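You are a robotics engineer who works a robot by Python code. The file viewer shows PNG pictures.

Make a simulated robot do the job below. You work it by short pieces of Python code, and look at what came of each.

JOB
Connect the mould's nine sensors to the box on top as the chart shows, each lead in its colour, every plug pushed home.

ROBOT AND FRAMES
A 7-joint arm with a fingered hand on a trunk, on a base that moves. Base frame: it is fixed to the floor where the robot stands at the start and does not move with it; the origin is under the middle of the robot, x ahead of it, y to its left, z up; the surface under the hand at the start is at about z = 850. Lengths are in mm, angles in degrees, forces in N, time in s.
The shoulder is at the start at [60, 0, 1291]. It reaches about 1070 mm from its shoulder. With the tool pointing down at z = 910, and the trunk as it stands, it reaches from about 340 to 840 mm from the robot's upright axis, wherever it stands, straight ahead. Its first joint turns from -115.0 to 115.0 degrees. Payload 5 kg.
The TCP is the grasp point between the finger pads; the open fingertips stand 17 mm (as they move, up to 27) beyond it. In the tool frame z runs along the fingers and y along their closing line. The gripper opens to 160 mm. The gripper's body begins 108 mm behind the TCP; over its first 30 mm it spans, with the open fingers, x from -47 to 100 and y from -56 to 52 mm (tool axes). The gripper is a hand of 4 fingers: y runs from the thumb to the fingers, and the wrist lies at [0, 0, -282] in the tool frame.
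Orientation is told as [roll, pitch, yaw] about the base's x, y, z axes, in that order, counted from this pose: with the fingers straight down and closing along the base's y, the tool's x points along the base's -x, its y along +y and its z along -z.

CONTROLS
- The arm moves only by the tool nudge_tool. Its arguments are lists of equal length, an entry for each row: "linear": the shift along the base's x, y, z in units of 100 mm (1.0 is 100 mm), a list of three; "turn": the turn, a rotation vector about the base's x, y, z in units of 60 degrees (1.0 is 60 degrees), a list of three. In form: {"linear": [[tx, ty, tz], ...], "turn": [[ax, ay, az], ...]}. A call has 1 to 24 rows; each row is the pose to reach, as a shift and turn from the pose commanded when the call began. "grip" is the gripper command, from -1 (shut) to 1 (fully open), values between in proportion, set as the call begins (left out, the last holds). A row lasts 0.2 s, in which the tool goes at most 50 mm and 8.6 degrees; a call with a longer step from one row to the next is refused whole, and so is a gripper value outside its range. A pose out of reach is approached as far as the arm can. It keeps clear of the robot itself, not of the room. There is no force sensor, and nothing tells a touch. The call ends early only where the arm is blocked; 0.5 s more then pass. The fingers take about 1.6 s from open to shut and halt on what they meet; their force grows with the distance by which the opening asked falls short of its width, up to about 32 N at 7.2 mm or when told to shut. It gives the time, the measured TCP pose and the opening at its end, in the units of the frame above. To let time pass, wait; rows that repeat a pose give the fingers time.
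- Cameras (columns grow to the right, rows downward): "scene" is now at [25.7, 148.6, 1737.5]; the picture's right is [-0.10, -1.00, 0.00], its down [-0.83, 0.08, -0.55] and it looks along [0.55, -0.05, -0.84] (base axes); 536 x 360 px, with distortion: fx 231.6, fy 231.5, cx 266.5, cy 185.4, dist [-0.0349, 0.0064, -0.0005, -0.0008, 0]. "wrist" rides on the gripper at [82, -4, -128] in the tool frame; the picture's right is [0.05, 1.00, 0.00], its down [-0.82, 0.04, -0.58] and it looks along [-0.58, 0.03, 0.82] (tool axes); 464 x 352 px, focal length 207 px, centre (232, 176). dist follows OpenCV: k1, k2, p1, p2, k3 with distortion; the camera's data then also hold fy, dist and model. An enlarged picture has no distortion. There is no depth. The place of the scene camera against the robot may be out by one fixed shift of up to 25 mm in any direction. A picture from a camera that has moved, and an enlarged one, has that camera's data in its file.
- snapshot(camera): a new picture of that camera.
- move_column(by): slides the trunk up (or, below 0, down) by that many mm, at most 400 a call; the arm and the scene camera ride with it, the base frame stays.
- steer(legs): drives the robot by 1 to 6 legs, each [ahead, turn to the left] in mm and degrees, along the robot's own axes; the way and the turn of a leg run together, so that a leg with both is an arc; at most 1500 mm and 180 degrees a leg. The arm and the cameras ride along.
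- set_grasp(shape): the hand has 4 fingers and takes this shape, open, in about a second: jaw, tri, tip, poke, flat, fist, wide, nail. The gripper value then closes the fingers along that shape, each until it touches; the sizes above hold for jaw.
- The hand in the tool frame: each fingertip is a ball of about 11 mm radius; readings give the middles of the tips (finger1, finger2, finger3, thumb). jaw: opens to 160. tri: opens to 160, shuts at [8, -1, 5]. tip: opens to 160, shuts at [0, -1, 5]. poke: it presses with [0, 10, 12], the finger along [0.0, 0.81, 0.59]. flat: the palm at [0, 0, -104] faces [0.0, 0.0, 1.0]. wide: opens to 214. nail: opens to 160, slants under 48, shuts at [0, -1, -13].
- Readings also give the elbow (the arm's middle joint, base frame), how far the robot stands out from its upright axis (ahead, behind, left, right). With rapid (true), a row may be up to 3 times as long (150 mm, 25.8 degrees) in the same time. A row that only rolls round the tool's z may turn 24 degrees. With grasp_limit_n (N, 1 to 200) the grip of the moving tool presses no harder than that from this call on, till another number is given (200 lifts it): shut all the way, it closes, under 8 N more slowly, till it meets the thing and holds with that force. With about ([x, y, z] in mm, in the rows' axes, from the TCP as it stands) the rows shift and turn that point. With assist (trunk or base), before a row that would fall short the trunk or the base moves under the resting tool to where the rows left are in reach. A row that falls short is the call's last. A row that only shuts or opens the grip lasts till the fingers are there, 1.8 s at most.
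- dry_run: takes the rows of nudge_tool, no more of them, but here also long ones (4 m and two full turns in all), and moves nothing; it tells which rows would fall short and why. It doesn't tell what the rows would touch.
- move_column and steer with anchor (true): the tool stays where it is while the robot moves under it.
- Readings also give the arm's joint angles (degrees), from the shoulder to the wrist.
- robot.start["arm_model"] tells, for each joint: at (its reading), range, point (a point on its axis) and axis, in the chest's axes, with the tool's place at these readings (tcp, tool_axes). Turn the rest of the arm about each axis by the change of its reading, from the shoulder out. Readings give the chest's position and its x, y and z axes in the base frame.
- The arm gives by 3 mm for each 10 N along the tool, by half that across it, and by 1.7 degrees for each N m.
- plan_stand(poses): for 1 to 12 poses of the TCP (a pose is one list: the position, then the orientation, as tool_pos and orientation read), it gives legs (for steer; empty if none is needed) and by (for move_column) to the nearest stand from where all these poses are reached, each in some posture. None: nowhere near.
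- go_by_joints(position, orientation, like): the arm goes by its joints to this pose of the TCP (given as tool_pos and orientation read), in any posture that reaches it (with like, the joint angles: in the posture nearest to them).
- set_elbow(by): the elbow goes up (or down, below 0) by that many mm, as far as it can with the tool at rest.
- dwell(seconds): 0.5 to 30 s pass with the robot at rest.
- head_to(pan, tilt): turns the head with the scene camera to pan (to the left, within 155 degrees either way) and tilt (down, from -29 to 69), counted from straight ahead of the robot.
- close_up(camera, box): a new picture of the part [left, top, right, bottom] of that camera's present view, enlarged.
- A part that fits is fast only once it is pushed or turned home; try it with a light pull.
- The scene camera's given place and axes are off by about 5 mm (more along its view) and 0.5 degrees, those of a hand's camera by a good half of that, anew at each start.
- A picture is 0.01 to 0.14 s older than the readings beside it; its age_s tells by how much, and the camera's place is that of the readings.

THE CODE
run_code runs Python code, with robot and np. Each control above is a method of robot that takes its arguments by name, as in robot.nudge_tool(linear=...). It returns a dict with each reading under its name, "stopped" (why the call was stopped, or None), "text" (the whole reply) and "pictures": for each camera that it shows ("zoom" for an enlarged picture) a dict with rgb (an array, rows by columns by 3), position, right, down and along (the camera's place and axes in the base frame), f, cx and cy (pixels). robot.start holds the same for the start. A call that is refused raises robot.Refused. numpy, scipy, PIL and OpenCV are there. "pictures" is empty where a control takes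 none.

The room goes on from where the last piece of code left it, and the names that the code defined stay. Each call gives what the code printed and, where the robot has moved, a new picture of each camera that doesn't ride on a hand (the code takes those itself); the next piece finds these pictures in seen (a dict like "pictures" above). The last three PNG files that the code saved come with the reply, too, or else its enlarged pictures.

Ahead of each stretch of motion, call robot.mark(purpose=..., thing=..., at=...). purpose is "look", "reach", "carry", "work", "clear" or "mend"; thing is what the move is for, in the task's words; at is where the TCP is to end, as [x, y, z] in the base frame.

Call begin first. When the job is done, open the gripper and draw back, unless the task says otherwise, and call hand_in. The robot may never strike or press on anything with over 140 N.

Request:
begin()

```text
The code runs in /workdir/runs/start0.
t: 0.0
tool_pos: [370.4, 299.3, 1243.2]
orientation: [0.1, 0.0, 0.0]
width: 160.0
shape: jaw
fingertips: [[30.5, 90.6, 7.2], [0.6, 89.7, 7.2], [-29.9, 90.1, 6.5], [-0.2, -91.5, 3.7]]
joint angles: [-9.1, 4.6, 36.5, 114.1, -23.5, 73.2, -63.4]
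elbow: [118.4, 33.2, 1674.2]
trunk travel left (down, up): [-900.0, 90.0]
robot x, y, heading: [0.6, 1.4, -0.1]
stands out: [432.0, 302.0, 402.0, 345.0]
chest position: [-0.1, 0.3, 1291.0]
chest axes: [[1.0, 0.0, 0.0], [0.0, 1.0, -0.0001], [0.0, 0.0001, 1.0]]
head pan, tilt: [-5.5, 56.7]
at 0 s; pictures: scene
```

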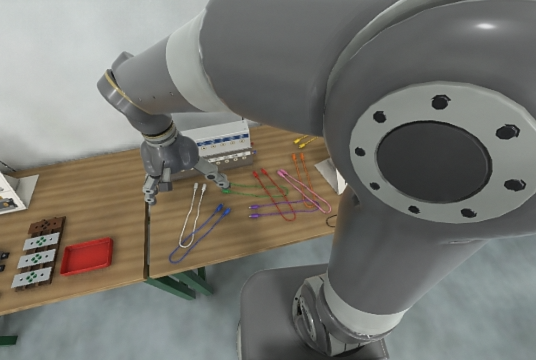

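```python
from PIL import Image
import json
print({k:v for k,v in robot.start.items() if k not in('pictures',)})
r=robot.snapshot(camera='wrist')
p=r['pictures']['wrist']; print({k:v for k,v in p.items() if k!='rgb'})
Image.fromarray(p['rgb']).resize((928,704),Image.LANCZOS).save('w.png')
r=robot.close_up(camera='scene',box=[150,100,350,270])
p=r['pictures']['zoom']; print({k:v for k,v in p.items() if k!='rgb'}, p['rgb'].shape)
Image.fromarray(p['rgb']).save('z.png')
```

```text
{'stopped': None, 'text': 't: 0.0\ntool_pos: [370.4, 299.3, 1243.2]\norientation: [0.1, 0.0, 0.0]\nwidth: 160.0\nshape: jaw\nfingertips: [[30.5, 90.6, 7.2], [0.6, 89.7, 7.2], [-29.9, 90.1, 6.5], [-0.2, -91.5, 3.7]]\njoint angles: [-9.1, 4.6, 36.5, 114.1, -23.5, 73.2, -63.4]\nelbow: [118.4, 33.2, 1674.2]\ntrunk travel left (down, up): [-900.0, 90.0]\nrobot x, y, heading: [0.6, 1.4, -0.1]\nstands out: [432.0, 302.0, 402.0, 345.0]\nchest position: [-0.1, 0.3, 1291.0]\nchest axes: [[1.0, 0.0, 0.0], [0.0, 1.0, -0.0001], [0.0, 0.0001, 1.0]]\nhead pan, tilt: [-5.5, 56.7]', 't': 0.0, 'tool_pos': [370.4, 299.3, 1243.2], 'orientation': [0.1, 0.0, 0.0], 'width': 160.0, 'shape': 'jaw', 'fingertips': [[30.5, 90.6, 7.2], [0.6, 89.7, 7.2], [-29.9, 90.1, 6.5], [-0.2, -91.5, 3.7]], 'joint angles': [-9.1, 4.6, 36.5, 114.1, -23.5, 73.2, -63.4], 'elbow': [118.4, 33.2, 1674.2], 'trunk travel left (down, up)': [-900.0, 90.0], 'robot x, y, heading': [0.6, 1.4, -0.1], 'stands out': [432.0, 302.0, 402.0, 345.0], 'chest position': [-0.1, 0.3, 1291.0], 'chest axes': [[1.0, 0.0, 0.0], [0.0, 1.0, -0.0001], [0.0, 0.0001, 1.0]], 'head pan, tilt': [-5.5, 56.7], 'arm_model': {'at': [-9.1, 4.64, 36.52, 114.15, -23.47, 73.17, -63.4], 'range': [[-112.0, 112.0], [-18.0, 155.0], [-147.0, 147.0], [2.0, 147.0], [-164.0, 164.0], [-164.0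, 164.0], [-172.0, 172.0]], 'point': [[60.0, -0.2, -99.9], [60.0, -0.2, 0.1], [69.2, 1.3, 115.7], [118.4, 32.9, 383.1], [208.5, 126.3, 359.3], [369.7, 299.1, 234.5], [369.7, 299.2, 164.5]], 'axis': [[0.0, 0.0001, -1.0], [-0.1581, 0.9874, 0.0001], [0.0799, 0.0126, 0.9967], [-0.7127, 0.6998, 0.0482], [0.6032, 0.6466, -0.4669], [-0.3878, 0.7745, -0.4997], [0.0, 0.0006, -1.0]], 'slides': [False, False, False, False, False, False, False], 'tcp': [369.7, 299.3, -47.3], 'tool_axes': [[-1.0, -0.0001, 0.0], [-0.0001, 1.0, 0.0006], [0.0, 0.0006, -1.0]]}}
{'position': array([ 290.3,  295. , 1371.7]), 'right': array([-0.0522,  0.9987,  0.0017]), 'down': array([0.8155, 0.0417, 0.5773]), 'along': array([ 0.5764,  0.0315, -0.8166]), 'f': 207.3, 'cx': 232.0, 'cy': 176.0, 'age_s': 0.019}
{'position': array([  25.7,  148.6, 1737.5]), 'right': array([-9.590e-02, -9.954e-01,  2.000e-04]), 'down': array([-0.8317,  0.0801, -0.5495]), 'along': array([ 0.5469, -0.0528, -0.8355]), 'f': 480.8, 'cx': 302.6, 'cy': 179.3, 'age_s': 0.023} (357, 536, 3)
at 0 s; pictures: w.png, z.png
```

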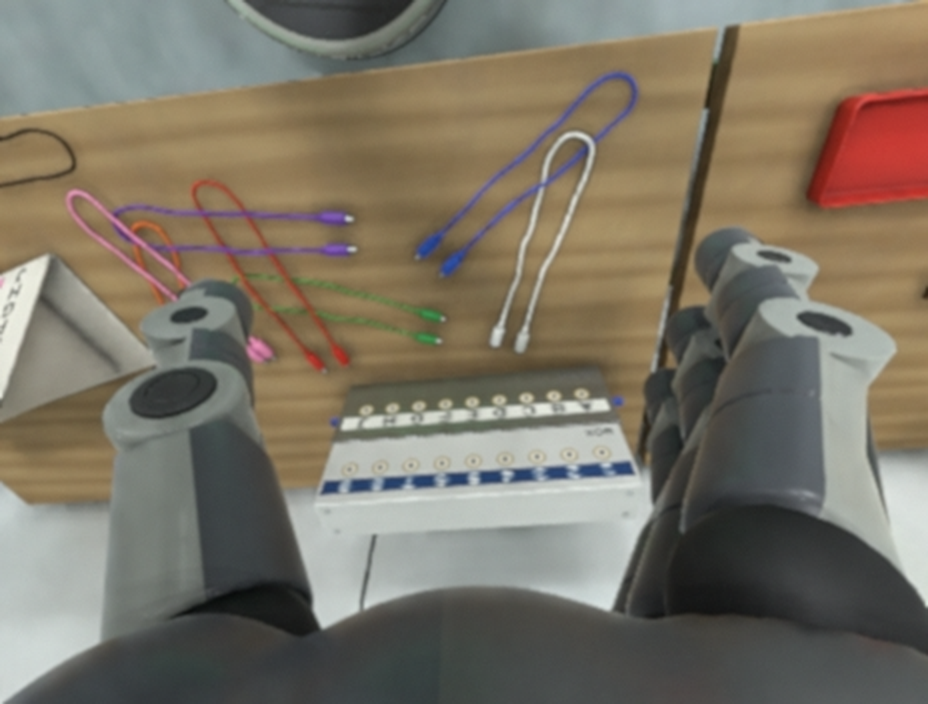

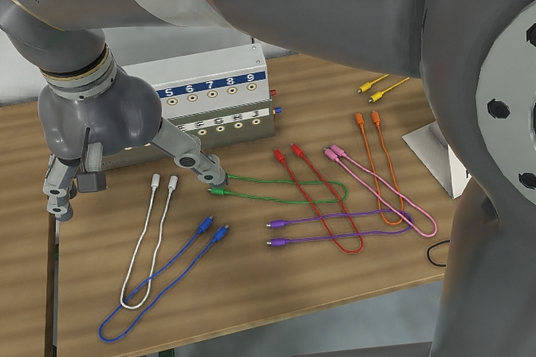

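```python
def zoom(cam,box,name,rot=False,scale=2):
    r=robot.close_up(camera=cam,box=list(box)); p=r['pictures']['zoom']
    im=Image.fromarray(p['rgb'])
    if rot: im=im.rotate(180)
    if scale!=1: im=im.resize((im.width*scale,im.height*scale),Image.LANCZOS)
    im.save(name); return p
z1=zoom('wrist',[150,165,330,280],'a.png',True)
z2=zoom('wrist',[0,40,150,230],'b.png',True)
z3=zoom('scene',[270,120,370,240],'c.png')
```

```text
at 0 s; pictures: a.png, b.png, c.png
```

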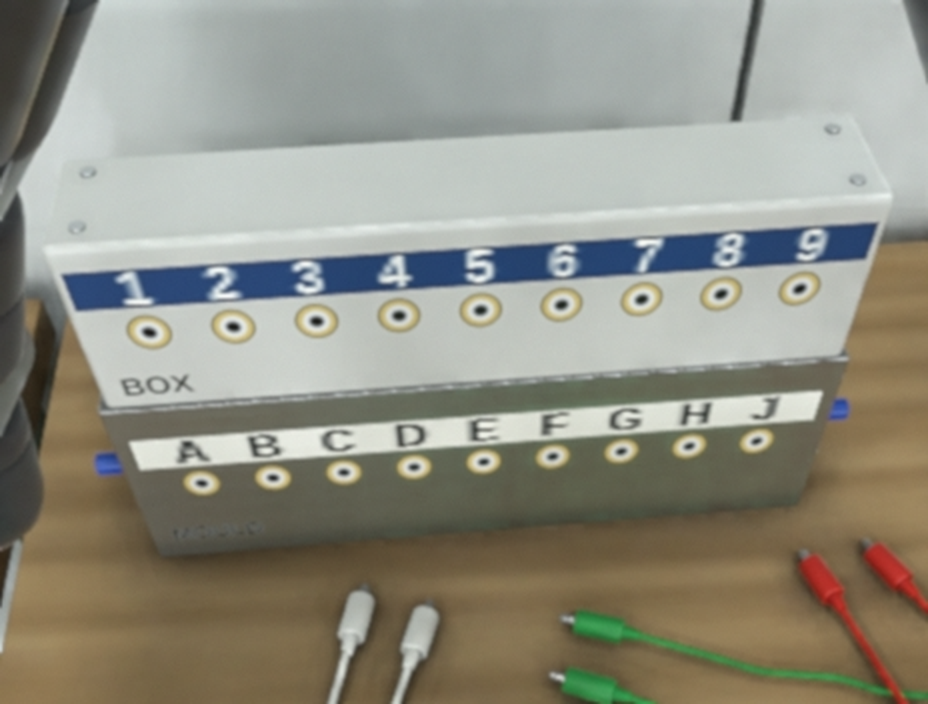

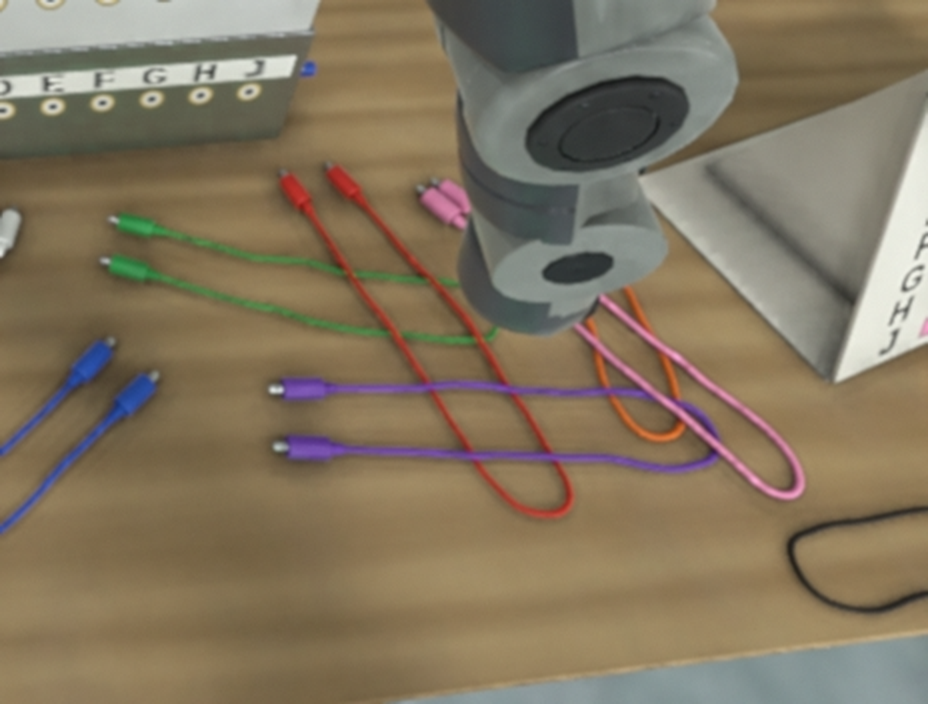

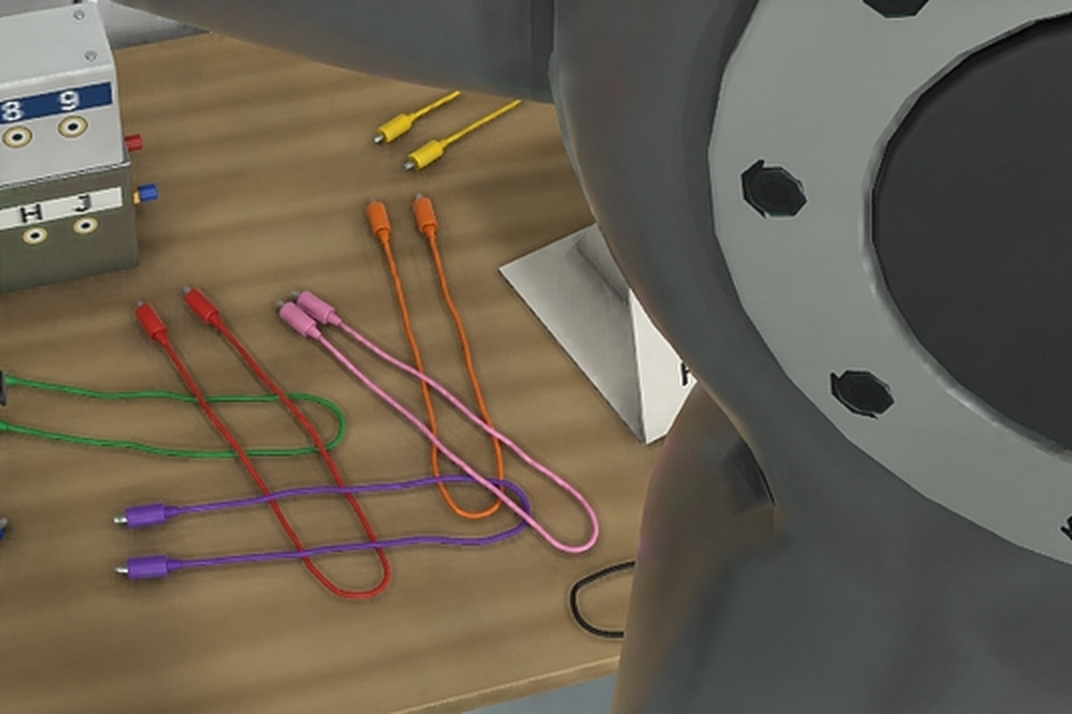

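```python
import cv2
from scipy.spatial.transform import Rotation as Rot
def ray(p,u,v):
    f=p['f']; fy=p.get('fy',f)
    if 'dist' in p and p['dist'] is not None:
        K=np.array([[f,0,p['cx']],[0,fy,p['cy']],[0,0,1]])
        x,y=cv2.undistortPoints(np.array([[[u,v]]],float),K,np.array(p['dist'],float))[0,0]
    else: x=(u-p['cx'])/f; y=(v-p['cy'])/fy
    d=np.array(p['along'])+x*np.array(p['right'])+y*np.array(p['down'])
    return np.array(p['position'],float), d/np.linalg.norm(d)
def onz(p,u,v,z):
    o,d=ray(p,u,v); return o+d*(z-o[2])/d[2]
def tri(rays):
    A=np.zeros((3,3));b=np.zeros(3)
    for o,d in rays:
        M=np.eye(3)-np.outer(d,d);A+=M;b+=M@o
    X=np.linalg.solve(A,b)
    return X,[round(float(np.linalg.norm(np.cross(X-o,d))),1) for o,d in rays]
def proj(p,X):
    d=np.array(X,float)-p['position']; z=d@p['along']; x=d@p['right']/z; y=d@p['down']/z
    if 'dist' in p and p['dist'] is not None:
        k1,k2,p1,p2,k3=p['dist']; r2=x*x+y*y; s=1+k1*r2+k2*r2**2+k3*r2**3
        x,y=x*s+2*p1*x*y+p2*(r2+2*x*x), y*s+p1*(r2+2*y*y)+2*p2*x*y
    return np.array([p['cx']+p['f']*x,p['cy']+p.get('fy',p['f'])*y])
np.set_printoptions(precision=1,suppress=True)
zs=zoom('scene',[180,115,270,175],'a.png')
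zw=zoom('wrist',[150,165,330,280],'b.png',False)
print({k:v for k,v in zs.items() if k!='rgb'},zs['rgb'].shape)
print({k:v for k,v in zw.items() if k!='rgb'},zw['rgb'].shape)
print({k:v for k,v in robot.start['pictures']['scene'].items() if k!='rgb'})
```

```text
{'position': array([  25.7,  148.6, 1737.5]), 'right': array([-0.1, -1. ,  0. ]), 'down': array([-0.8,  0.1, -0.5]), 'along': array([ 0.5, -0.1, -0.8]), 'f': 1368.7, 'cx': 515.0, 'cy': 418.6, 'age_s': 0.023} (357, 536, 3)
{'position': array([ 290.3,  295. , 1371.7]), 'right': array([-0.1,  1. ,  0. ]), 'down': array([0.8, 0. , 0.6]), 'along': array([ 0.6,  0. , -0.8]), 'f': 534.3, 'cx': 211.4, 'cy': 56.1, 'age_s': 0.019} (352, 464, 3)
{'position': array([  25.7,  148.6, 1737.5]), 'right': array([-0.1, -1. ,  0. ]), 'down': array([-0.8,  0.1, -0.5]), 'along': array([ 0.5, -0.1, -0.8]), 'f': 231.6, 'cx': 266.5, 'cy': 185.4, 'fy': 231.5, 'dist': array([-0.,  0., -0., -0.,  0.]), 'model': 'radial', 'age_s': 0.023}
at 0 s; pictures: a.png, b.png
```

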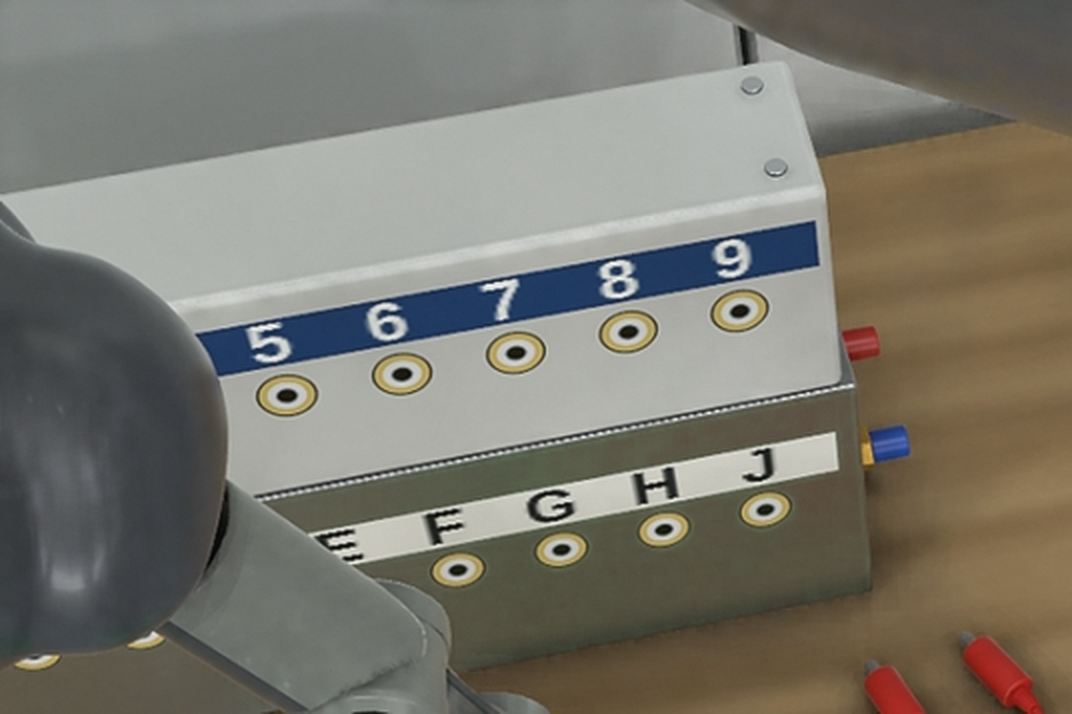

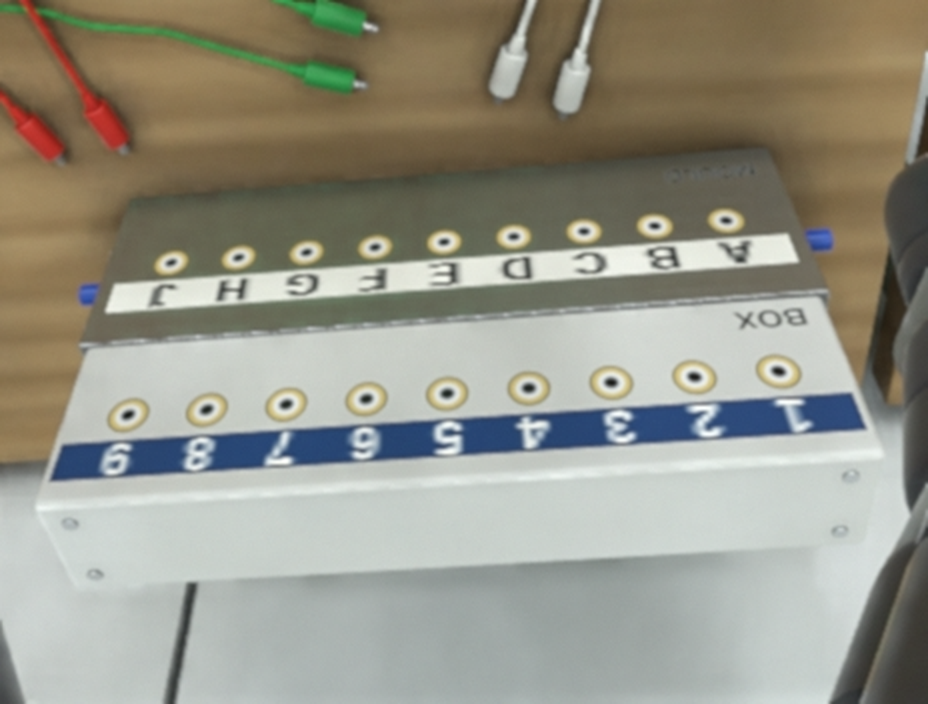

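```python
S={'5':(287,396),'6':(402,374),'7':(516,353),'8':(628,332),'9':(739,311),'F':(457,570),'G':(562,549),'H':(664,529),'J':(765,509),'mouldBR':(872,590),'boxTR':(822,188),'screw1':(776,168),'screw2':(752,86)}
W={'5':(447,393),'6':(366,399),'7':(286,404),'8':(207,409),'9':(128,414),'F':(375,247),'G':(306,252),'H':(238,257),'J':(171,262),'mouldBR':(132,199),'boxTR':(38,508),'screw1':(70,523),'screw2':(95,574)}
for k in S:
    print(k,*tri([ray(zs,S[k][0]/2-.25,S[k][1]/2-.25),ray(zw,W[k][0]/2-.25,W[k][1]/2-.25)]))
for k,(u,v) in dict(mouldBR=(132,199),mouldBL=(768,149)).items(): print(k,onz(zw,u/2,v/2,850))
print(onz(zs,872/2,590/2,850))
```

```text
5 [ 650.4  327.1 1072.7] [4.5, 4.5]
6 [ 661.6  292.2 1067.8] [3.9, 3.9]
7 [ 673.1  256.4 1062.1] [3.5, 3.5]
8 [ 683.8  219.9 1057.4] [3.2, 3.2]
9 [ 693.5  182.6 1053.9] [3.1, 3.1]
F [651.8 291.2 979.6] [2.0, 2.0]
G [667.4 255.9 968.2] [1.9, 1.9]
H [679.1 219.7 961.3] [1.9, 1.9]
J [690.5 182.8 955. ] [1.9, 1.9]
mouldBR [703.5 145.9 887.9] [0.7, 0.7]
boxTR [ 708.9  150.8 1093. ] [2.9, 2.9]
screw1 [ 715.3  165.1 1096.4] [3.7, 3.7]
screw2 [ 756.7  170.9 1095.3] [4.3, 4.3]
mouldBR [735.2 134.5 850. ]
mouldBL [675.3 528.  850. ]
[734.4 145.7 850. ]
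at 0 s; pictures: none, as the robot has not moved
```

```python
ps=robot.start['pictures']['scene']; pw=robot.snapshot(camera='wrist')['pictures']['wrist']
W0=pw
for n,(u,v) in dict(chart1=(645,443),chart2=(500,268),yel1=(395,128),yel2=(425,153),or1=(377,217),or2=(425,214),pk1=(297,318),pk2=(316,306),rd1=(150,320),rd2=(200,305),pu1=(145,516),pu2=(147,567),blackloop=(572,600),edge1=(400,712),edge2=(620,657)).items():
    print(n,onz(z3,u/2,v/2,855))
a=zoom('wrist',[125,90,200,147],'a.png',True)
b=zoom('wrist',[205,140,280,197],'b.png',True)
c=zoom('scene',[235,155,324,215],'c.png')
print(a['f'],b['f'],c['f'])
```

```text
chart1 [ 523.9 -223.6  855. ]
chart2 [ 699.6 -149.8  855. ]
yel1 [863.6 -90.2 855. ]
yel2 [ 831.5 -111.3  855. ]
or1 [763.4 -57.9 855. ]
or2 [762.8 -98.8 855. ]
pk1 [665.   22.8 855. ]
pk2 [675.5   6.  855. ]
rd1 [674.3 140.2 855. ]
rd2 [685.4  99.  855. ]
pu1 [498.1 156.  855. ]
pu2 [457.  157.3 855. ]
blackloop [ 402.9 -138.1  855. ]
edge1 [333.9  -4.1 855. ]
edge2 [ 358.1 -160.8  855. ]
1279.9 1279.9 1374.7
at 0 s; pictures: a.png, b.png, c.png
```

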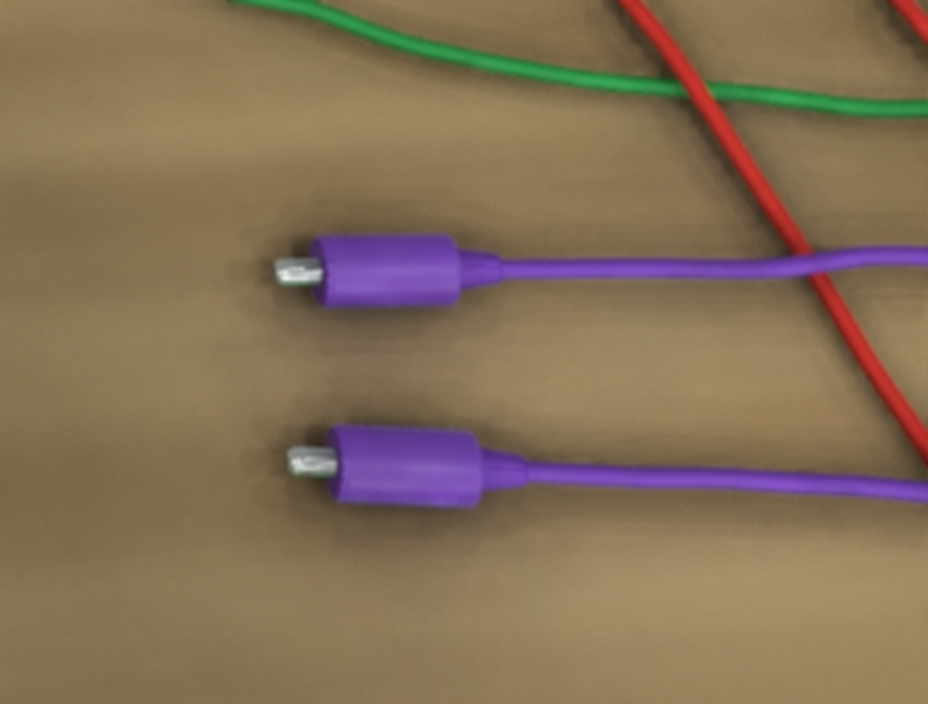

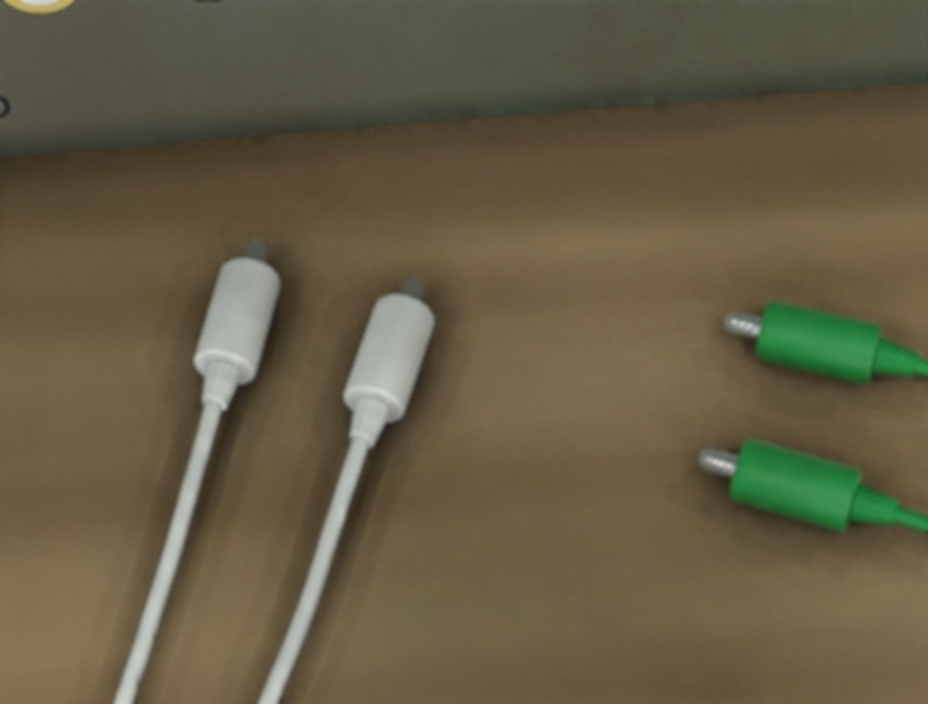

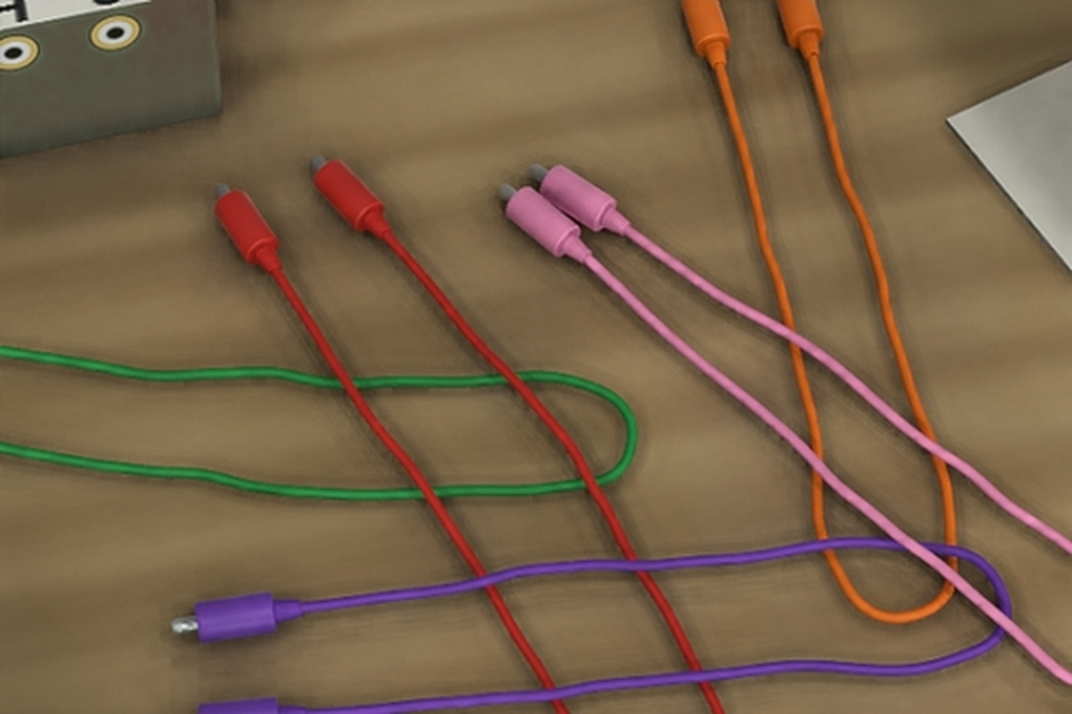

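```python
R0=np.diag([-1.,1,-1])
def RM(o): return Rot.from_euler('xyz',o,degrees=True).as_matrix()@R0
def ORI(R): return Rot.from_matrix(R@R0).as_euler('xyz',degrees=True)
class St: pass
st=St(); st.p=np.array(robot.start['tool_pos'],float); st.R=RM([0,0,0]); st.last=robot.start; st.log=[]
def gv(w): return float(np.clip(-1+2*w/160,-1,1))
def show(r):
    print('t',r['t'],'pos',r['tool_pos'],'ori',r['orientation'],'w',r['width'],'stopped',r['stopped'])
    print('  cmd',st.p,ORI(st.R),'tips',r['fingertips'],'q',r['joint angles'],'elb',r['elbow'],'chest',r['chest position'])
def rows_of(poses):
    lin=[((np.array(p)-st.p)/100).tolist() for p,R in poses]
    tur=[(Rot.from_matrix(R@st.R.T).as_rotvec(degrees=True)/60).tolist() for p,R in poses]
    return lin,tur
def send(poses,width=None,quiet=False,**kw):
    r=None
    for i in range(0,len(poses),24):
        ch=poses[i:i+24]; lin,tur=rows_of(ch)
        a=dict(linear=lin,turn=tur,**kw)
        if width is not None and i==0: a['grip']=gv(width)
        r=robot.nudge_tool(**a)
        st.p=np.array(ch[-1][0],float); st.R=ch[-1][1]; st.last=r
        st.log.append((st.p.copy(),st.R.copy(),{k:v for k,v in r.items() if k!='pictures'}))
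        if r['stopped']:
            print('STOPPED',r['text']); break
    if not quiet: show(r)
    return r
def path(wps,v=40,w=7.5,blend=30,ease=True,start=None):
    """poses through waypoints [(p,R)], corners rounded, at most v mm and w deg a row"""
    pts=[start or (st.p,st.R)]+[(np.array(p,float),R) for p,R in wps]
    P=[];Q=[]
    for (p0,Ra),(p1,Rb) in zip(pts[:-1],pts[1:]):
        rv=Rot.from_matrix(Rb@Ra.T).as_rotvec()
        n=max(1,int(np.ceil(max(np.linalg.norm(p1-p0)/v,np.degrees(np.linalg.norm(rv))/w)*40)))
        for s in np.arange(n)/n:
            P.append(p0+(p1-p0)*s); Q.append((Rot.from_rotvec(rv*s)*Rot.from_matrix(Ra)).as_quat())
    P.append(pts[-1][0]);Q.append(Rot.from_matrix(pts[-1][1]).as_quat())
    P=np.array(P);Q=np.array(Q)
    for i in range(1,len(Q)):
        if Q[i]@Q[i-1]<0: Q[i]*=-1
    k=int(blend/v*40)
    if k>0 and len(pts)>2:
        X=np.c_[P,Q]; Y=X.copy(); N=len(X)
        for i in range(N):
            h=min(k,i,N-1-i); Y[i]=X[i-h:i+h+1].mean(0)
        P=Y[:,:3];Q=Y[:,3:]
    L=(len(P)-1)/40
    if ease and L>1:
        n=int(np.ceil(L+1)); wt=np.ones(n); wt[0]=wt[-1]=.5
    else: n=max(1,int(np.ceil(L))); wt=np.ones(n)
    s=np.cumsum(wt)/wt.sum()*(len(P)-1)
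    out=[]
    for x in s:
        i=min(int(x),len(P)-2); f=x-i
        out.append((P[i]*(1-f)+P[i+1]*f,Rot.from_quat(Q[i]*(1-f)+Q[i+1]*f).as_matrix()))
    return out
def dry(poses):
    lin,tur=rows_of(poses); r=robot.dry_run(linear=lin,turn=tur); return r['text']
r=robot.set_grasp(shape='tip') if robot.mark(purpose='look',thing='chart',at=[420,-40,1180]) or True else None
show(r)
r=send(path([([420,-40,1180],RM([0,0,0]))]),width=36)
W1=robot.snapshot(camera='wrist')['pictures']['wrist']
Image.fromarray(W1['rgb']).rotate(180).resize((928,704),Image.LANCZOS).save('w.png')
```

```text
t 0.9 pos [370.4, 299.3, 1243.2] ori [0.1, 0.0, 0.0] w 160.0 stopped None
  cmd [ 370.4  299.3 1243.2] [0. 0. 0.] tips [[29.6, 117.5, -8.8], [0.6, 89.7, 7.2], [-29.5, 118.2, -8.8], [0.7, -92.3, 3.4]] q [-9.1, 4.6, 36.5, 114.1, -23.5, 73.2, -63.4] elb [118.4, 33.2, 1674.2] chest [-0.1, 0.3, 1291.0]
t 3.4 pos [419.3, -40.2, 1181.0] ori [0.1, 0.0, 0.0] w 37.6 stopped None
  cmd [ 420.  -40. 1180.] [0. 0. 0.] tips [[29.8, 123.6, -12.5], [-1.0, 21.2, 4.6], [-30.3, 123.1, -12.3], [0.4, -33.3, 3.0]] q [14.0, -1.3, 7.3, 130.2, -15.6, 59.8, -113.0] elb [90.3, -2.9, 1677.3] chest [-0.1, 0.3, 1291.0]
at 3 s; pictures: scene, w.png
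```

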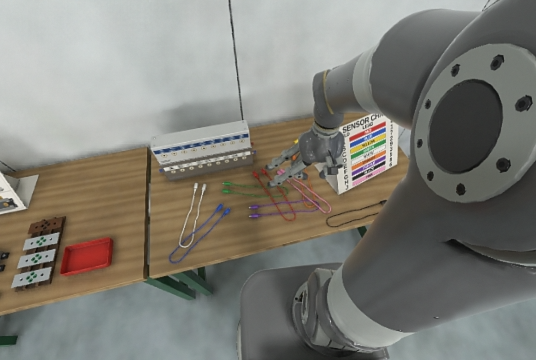

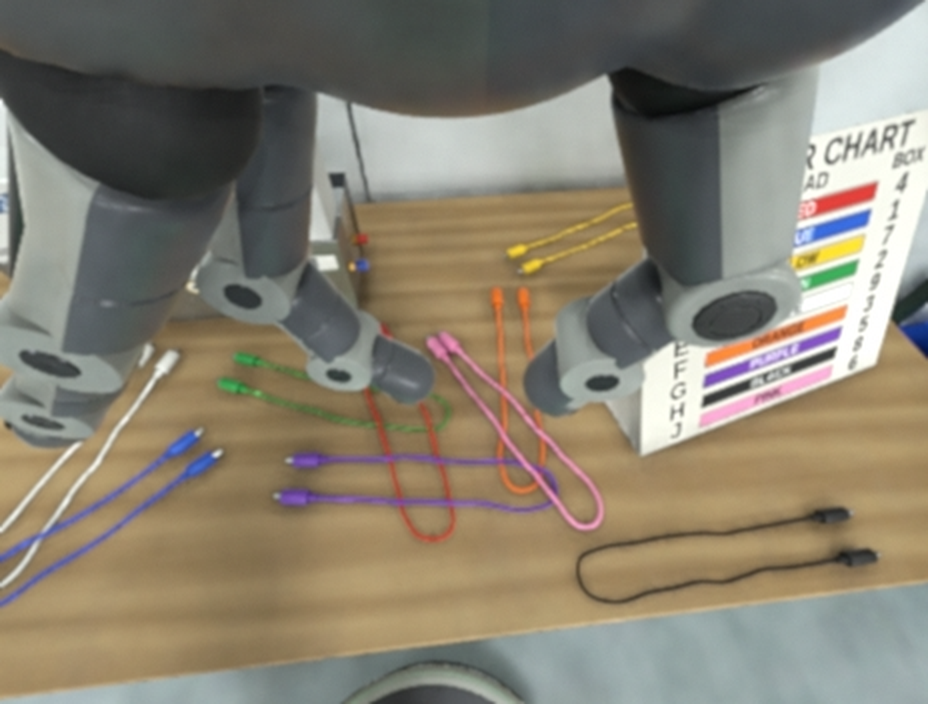

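```python
S1=seen['scene']
c1=zoom('scene',[320,105,420,200],'a.png')
s1=zoom('scene',[150,118,260,190],'b.png')
h1=zoom('scene',[255,110,355,195],'c.png')
```

```text
at 3 s; pictures: a.png, b.png, c.png
```

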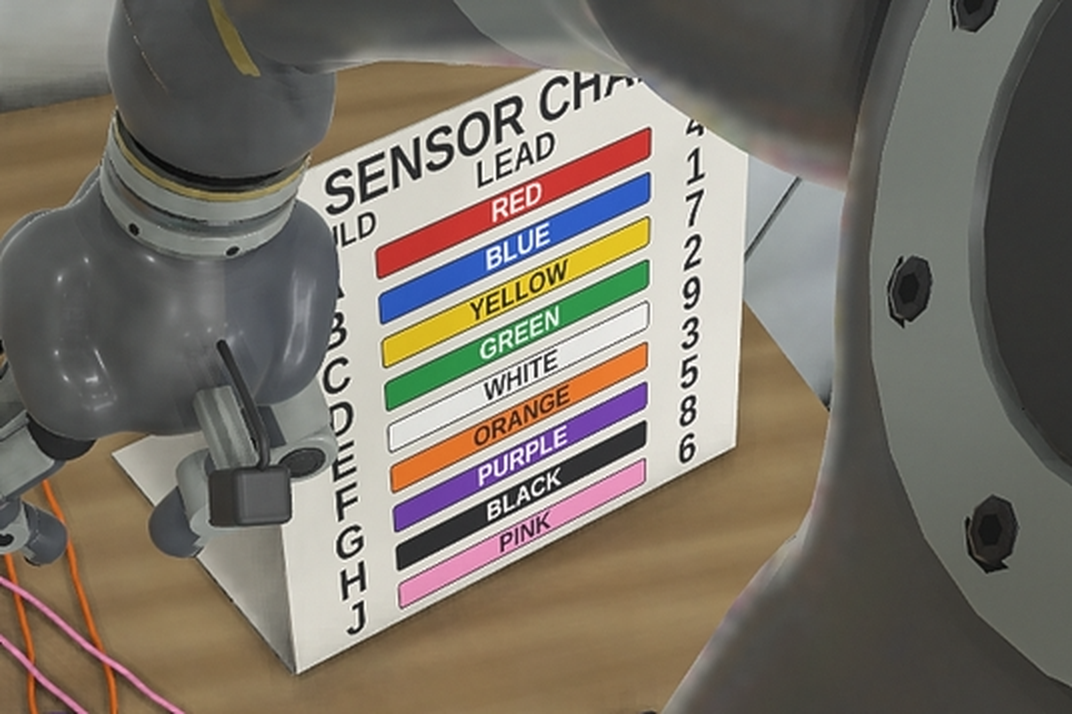

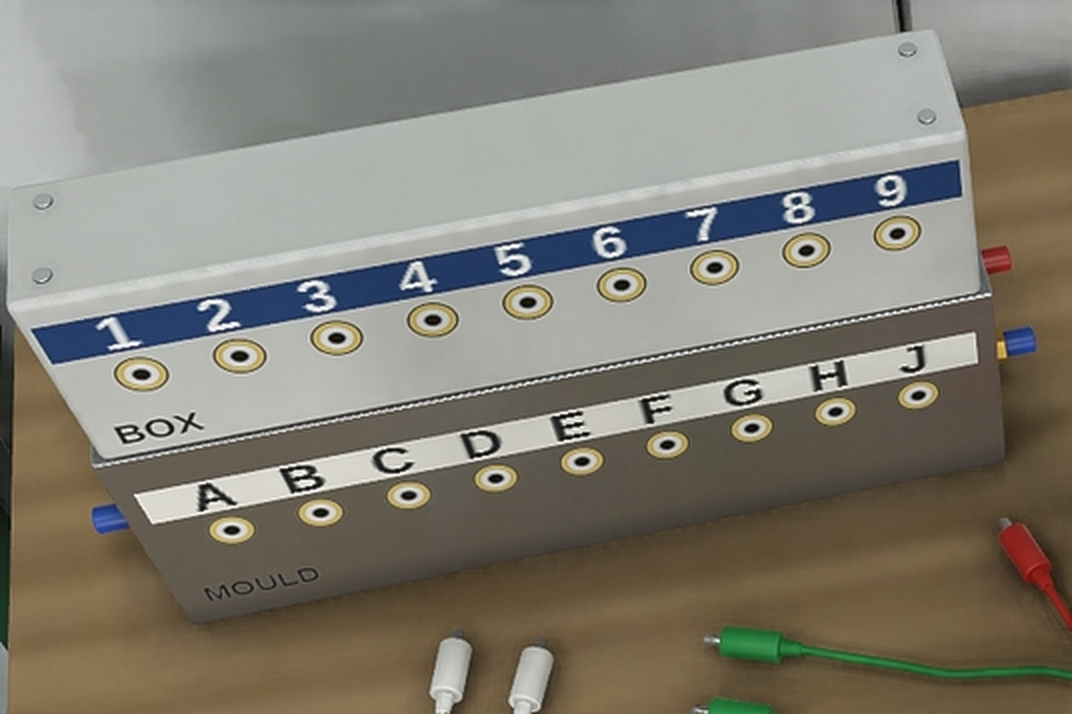

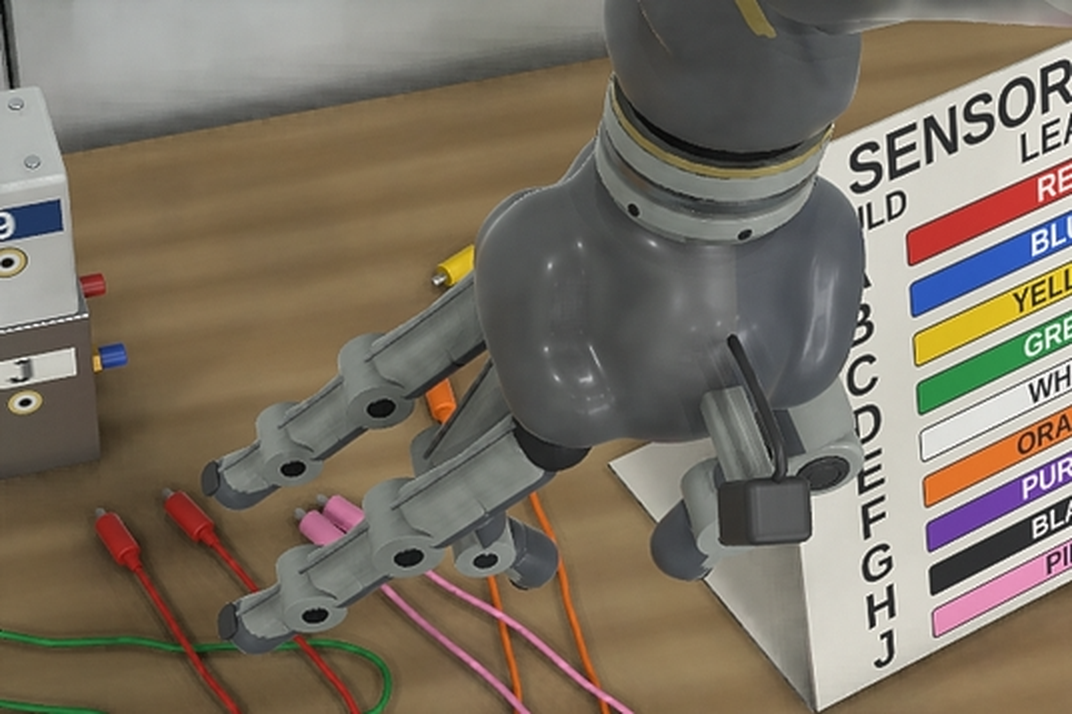

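```python
CH=dict(red=('A','4'),blue=('B','1'),yellow=('C','7'),green=('D','2'),white=('E','9'),orange=('F','3'),purple=('G','5'),black=('H','8'),pink=('J','6'))
a0,b0,c0=a,b,c
def zc(cam,X,half=None,name=None,pic=None,rot=None,scale=2):
    """6x zoom centred on the world point X"""
    p=pic or robot.snapshot(camera=cam)['pictures'][cam]
    H,Wd=p['rgb'].shape[:2]; u,v=proj(p,X)
    hw=half or Wd/12; hh=hw*H/Wd
    u=np.clip(u,hw,Wd-hw); v=np.clip(v,hh,H-hh)
    r=robot.close_up(camera=cam,box=[float(u-hw),float(v-hh),float(u+hw),float(v+hh)]); z=r['pictures']['zoom']
    if name:
        im=Image.fromarray(z['rgb'])
        if (cam=='wrist') if rot is None else rot: im=im.rotate(180)
        im.resize((im.width*scale,im.height*scale),Image.LANCZOS).save(name)
    return z
a1=zc('wrist',[480,165,857],name='a.png',pic=W1)
b1=zc('wrist',[600,330,857],name='b.png',pic=W1)
k1=zc('wrist',[670,10,857],name='c.png',pic=W1)
st.r1=st.last
```

```text
at 3 s; pictures: a.png, b.png, c.png
```

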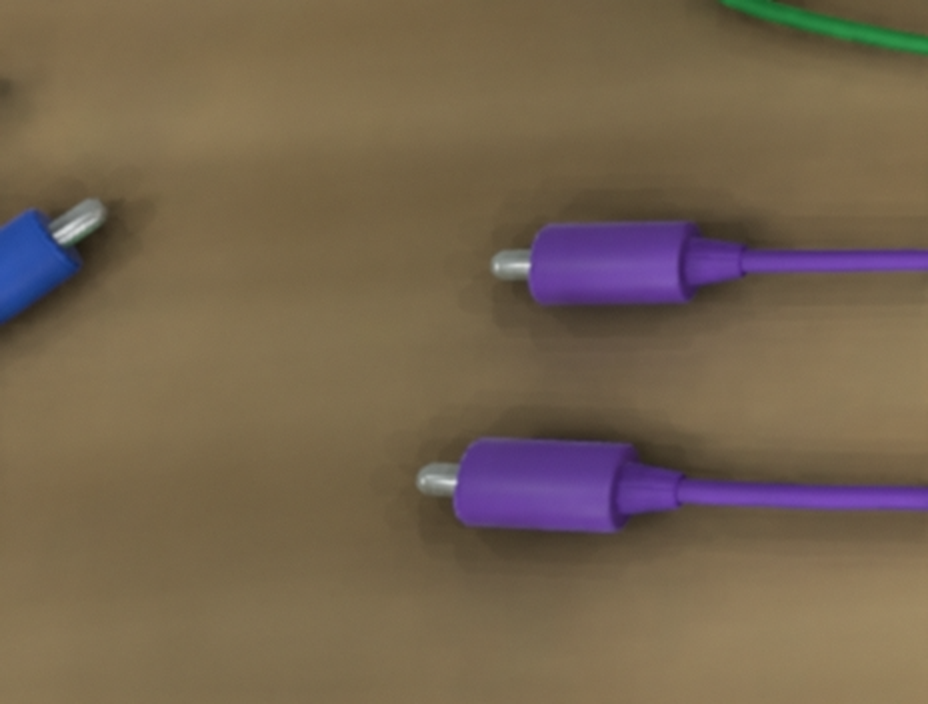

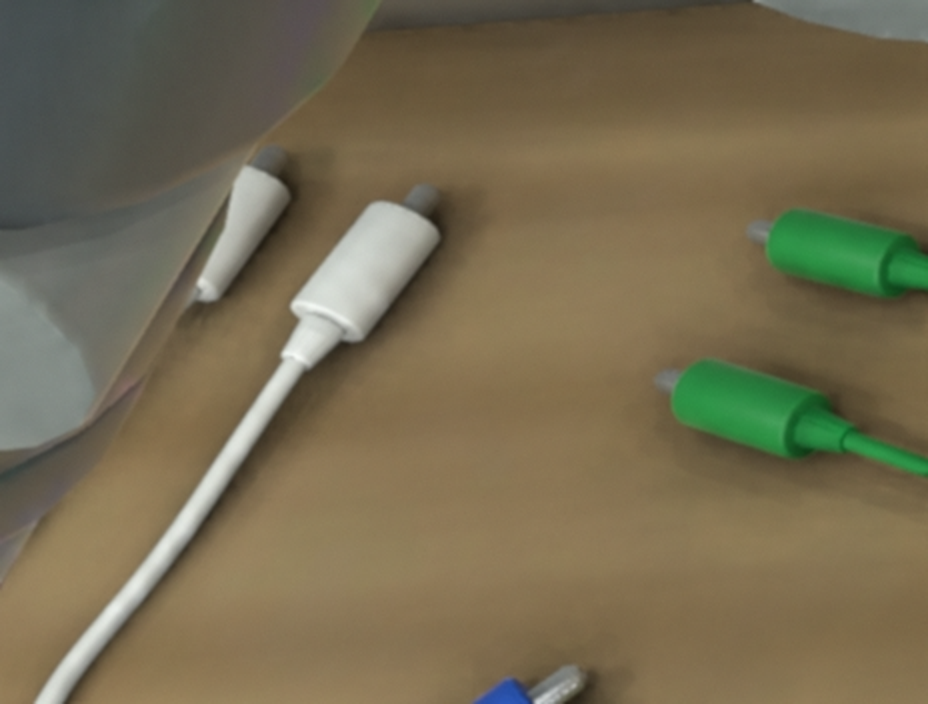

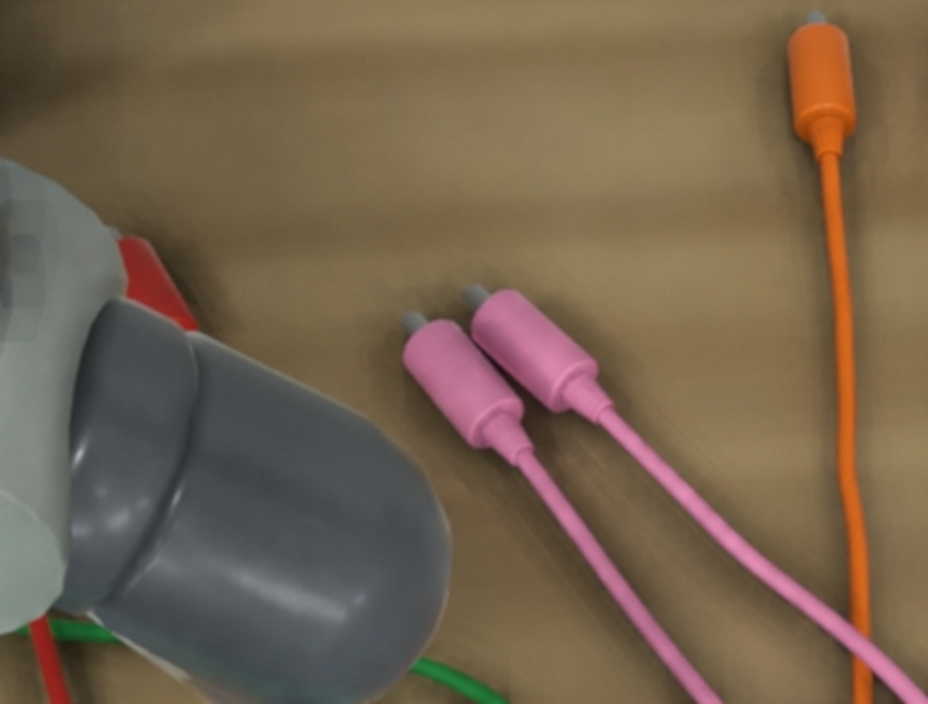

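```python
def rr(p,x,y):  # ray from displayed (rotated, 2x) wrist picture
    H,Wd=p['rgb'].shape[:2]; return ray(p,Wd-x/2,H-y/2)
def rs(p,x,y): return ray(p,x/2,y/2)
F={'pu1tip':[(a0,275,271),(a1,492,265)],'pu1end':[(a0,501,269),(a1,744,261)],'pu2tip':[(a0,287,461),(a1,417,479)],'pu2end':[(a0,527,471),(a1,681,490)],
'wh2end':[(b0,363,440),(b1,294,360)],'g1tip':[(b0,724,322),(b1,748,230)],'g2tip':[(b0,699,459),(b1,655,378)]}
T={}
for k,v in F.items():
    T[k],e=tri([rr(*x) for x in v]); print(k,T[k],e)
print(np.linalg.norm(T['pu1tip']-T['pu1end']),np.linalg.norm(T['pu2tip']-T['pu2end']))
def hit(r_,z): o,d=r_; return o+d*(z-o[2])/d[2]
zz=np.mean([t[2] for t in T.values()])
print('scene pu1tip',hit(rs(c0,171,626),zz),'pu1end',hit(rs(c0,301,607),zz),'g1tip',hit(rs(s1,703,641),zz))
print('pink ends wrist',hit(rr(k1,521,457),zz),hit(rr(k1,605,413),zz),'scene',hit(rs(c0,586,257),zz),hit(rs(c0,624,229),zz))
for p in (W0,W1):
    print(p['position'],np.round(p['along'],4).tolist(),np.round(p['right'],4).tolist())
```

```text
pu1tip [498.6 165.9 855.4] [1.4, 1.4]
pu1end [501.6 118.4 855.6] [1.2, 1.2]
pu2tip [458.7 167.3 855.5] [1.3, 1.3]
pu2end [459.2 119.5 855.5] [1.2, 1.2]
wh2end [597.6 366.  857. ] [1.2, 1.2]
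g1tip [636.1 282.3 856. ] [1.0, 1.0]
g2tip [597.1 287.3 856.5] [1.0, 1.0]
47.520995743417856 47.86932609344353
scene pu1tip [496.4 179.2 855.9] pu1end [499.6 131.9 855.9] g1tip [634.9 295.7 855.9]
pink ends wrist [642.7  -5.  855.9] [655.5 -22.8 855.9] scene [644.2   7.7 855.9] [656.2  -9.1 855.9]
[ 290.3  295.  1371.7] [0.5764, 0.0315, -0.8166] [-0.0522, 0.9987, 0.0017]
[ 337.8  -45.2 1308.2] [0.5757, 0.0327, -0.8171] [-0.0527, 0.9986, 0.0028]
at 3 s; pictures: none, as the robot has not moved
```

```python
from scipy.optimize import least_squares
from scipy import ndimage as ndi
def dark_center(p,u,v,rad):
    g=p['rgb'].astype(float).mean(2)
    for _ in range(3):
        yy,xx=np.mgrid[0:g.shape[0],0:g.shape[1]]; m=((xx+.5-u)**2+(yy+.5-v)**2)<rad**2
        lo,hi=g[m].min(),g[m].max(); w=np.clip((lo+.6*(hi-lo))-g,0,None)*m
        u=((xx+.5)*w).sum()/w.sum(); v=((yy+.5)*w).sum()/w.sum()
    return u,v
NB='123456789'; NM='ABCDEFGHJ'
sb=[(142,374),(240,356),(337,338),(433,320),(528,302),(622,285),(715,267),(806,250),(897,233)]
sm=[(232,530),(321,513),(409,495),(496,478),(582,461),(667,444),(752,428),(835,411),(918,395)]
wb=[(778,371),(695,377),(611,382),(529,388),(447,393),(366,399),(286,404),(207,409),(128,414)]
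wm=[(726,220),(655,226),(584,231),(514,236),(444,242),(375,247),(306,252),(238,257),(171,262)]
OS={n:dark_center(s1,x/2,y/2,4.5) for n,(x,y) in zip(NB+NM,sb+sm)}
OW={n:dark_center(zw,x/2,y/2,3.2) for n,(x,y) in zip(NB+NM,wb+wm)}
def sock_model(m):
    x,y,zm,zb,yaw,pitch,dx=m
    n=np.array([np.cos(np.radians(yaw)),np.sin(np.radians(yaw)),0]); l=np.array([-n[1],n[0],0])
    D={}
    for i in range(9):
        D[NM[i]]=np.array([x,y,zm])+l*pitch*(4-i); D[NB[i]]=np.array([x,y,zb])+l*pitch*(4-i)+n*dx
    return D
def adj(p,d,rv):
    q=dict(p); Rr=Rot.from_rotvec(rv,degrees=True).as_matrix()
    q['position']=np.array(p['position'])+d
    for k in('right','down','along'): q[k]=Rr@np.array(p[k])
    return q
pk={'pk1':hit(rr(k1,521,457),zz),'pk2':hit(rr(k1,605,413),zz)}
TS=[(c0,T['pu1tip'],171,626),(c0,T['pu1end'],301,607),(s1,T['g1tip'],703,641),(c0,pk['pk1'],586,257),(c0,pk['pk2'],624,229)]
def res(x):
    D=sock_model(x[:7]); r=[]
    sa=adj(s1,x[7:10],x[10:13])
    for n in D: r+=list((proj(sa,D[n])-OS[n])/.3)+list((proj(zw,D[n])-OW[n])/.3)
    for p,X,u,v in TS: r+=list((proj(adj(p,x[7:10],x[10:13]),X)-[u/2,v/2])/1.5)
    r+=list(x[7:10]/15)+list(x[10:13]/.4)
    return np.array(r)
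o=least_squares(res,[705,330,920,1040,9,39,3,0,0,0,0,0,0]); print(o.x.round(2).tolist(),np.sqrt(np.mean(o.fun**2)))
J=o.jac; print(np.sqrt(np.diag(np.linalg.inv(J.T@J))).round(2).tolist())
SM=o.x[:7].copy(); SOFF=o.x[7:13].copy(); SK=sock_model(SM)
for n in 'AJ19': print(n,SK[n])
sa=adj(s1,SOFF[:3],SOFF[3:])
print('mould corners',hit(rs(sa,195,622),849),hit(rs(sa,1003,460),849))
ca=adj(c1,SOFF[:3],SOFF[3:]); print('chart',hit(rs(ca,296,673),849),hit(rs(ca,736,446),849),hit(rs(ca,112,455),849))
# arm model
AM=robot.start['arm_model']
def fk(q,chest=np.array([0,0,1291.]),Rc=np.eye(3),full=False):
    Rm=np.eye(3); t=np.zeros(3); pts=[];axs=[]
    for i in range(7):
        a=np.array(AM['axis'][i]); a=a/np.linalg.norm(a); c=np.array(AM['point'][i])
        pts.append(chest+Rc@(Rm@c+t)); axs.append(Rc@Rm@a)
        Ri=Rot.from_rotvec(a*np.radians(q[i]-AM['at'][i])).as_matrix()
        t=Rm@(c-Ri@c)+t; Rm=Rm@Ri
    p=chest+Rc@(Rm@np.array(AM['tcp'])+t); R=Rc@Rm@np.array(AM['tool_axes']).T
    return (p,R,pts,axs) if full else (p,R)
p,R=fk(st.last['joint angles']); print(p,ORI(R))
```

```text
[707.07, 329.83, 910.51, 1021.56, 8.66, 40.24, -0.62, 10.21, -13.97, 3.98, 0.15, 0.51, -0.18] 0.48800400603548816
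[1.39, 0.15, 1.52, 1.17, 0.05, 0.13, 0.51, 2.15, 1.73, 1.84, 0.07, 0.13, 0.08]
A [682.8 489.  910.5]
J [731.3 170.7 910.5]
1 [ 682.2  488.9 1021.6]
9 [ 730.7  170.6 1021.6]
mould corners [677.2 526.5 849. ] [736.6 132.7 849. ]
chart [ 527.2 -239.2  849. ] [ 668.2 -574.5  849. ] [ 702.1 -163.4  849. ]
[ 419.   -41.  1180.8] [ 0.2  0.  -0. ]
at 3 s; pictures: none, as the robot has not moved
```

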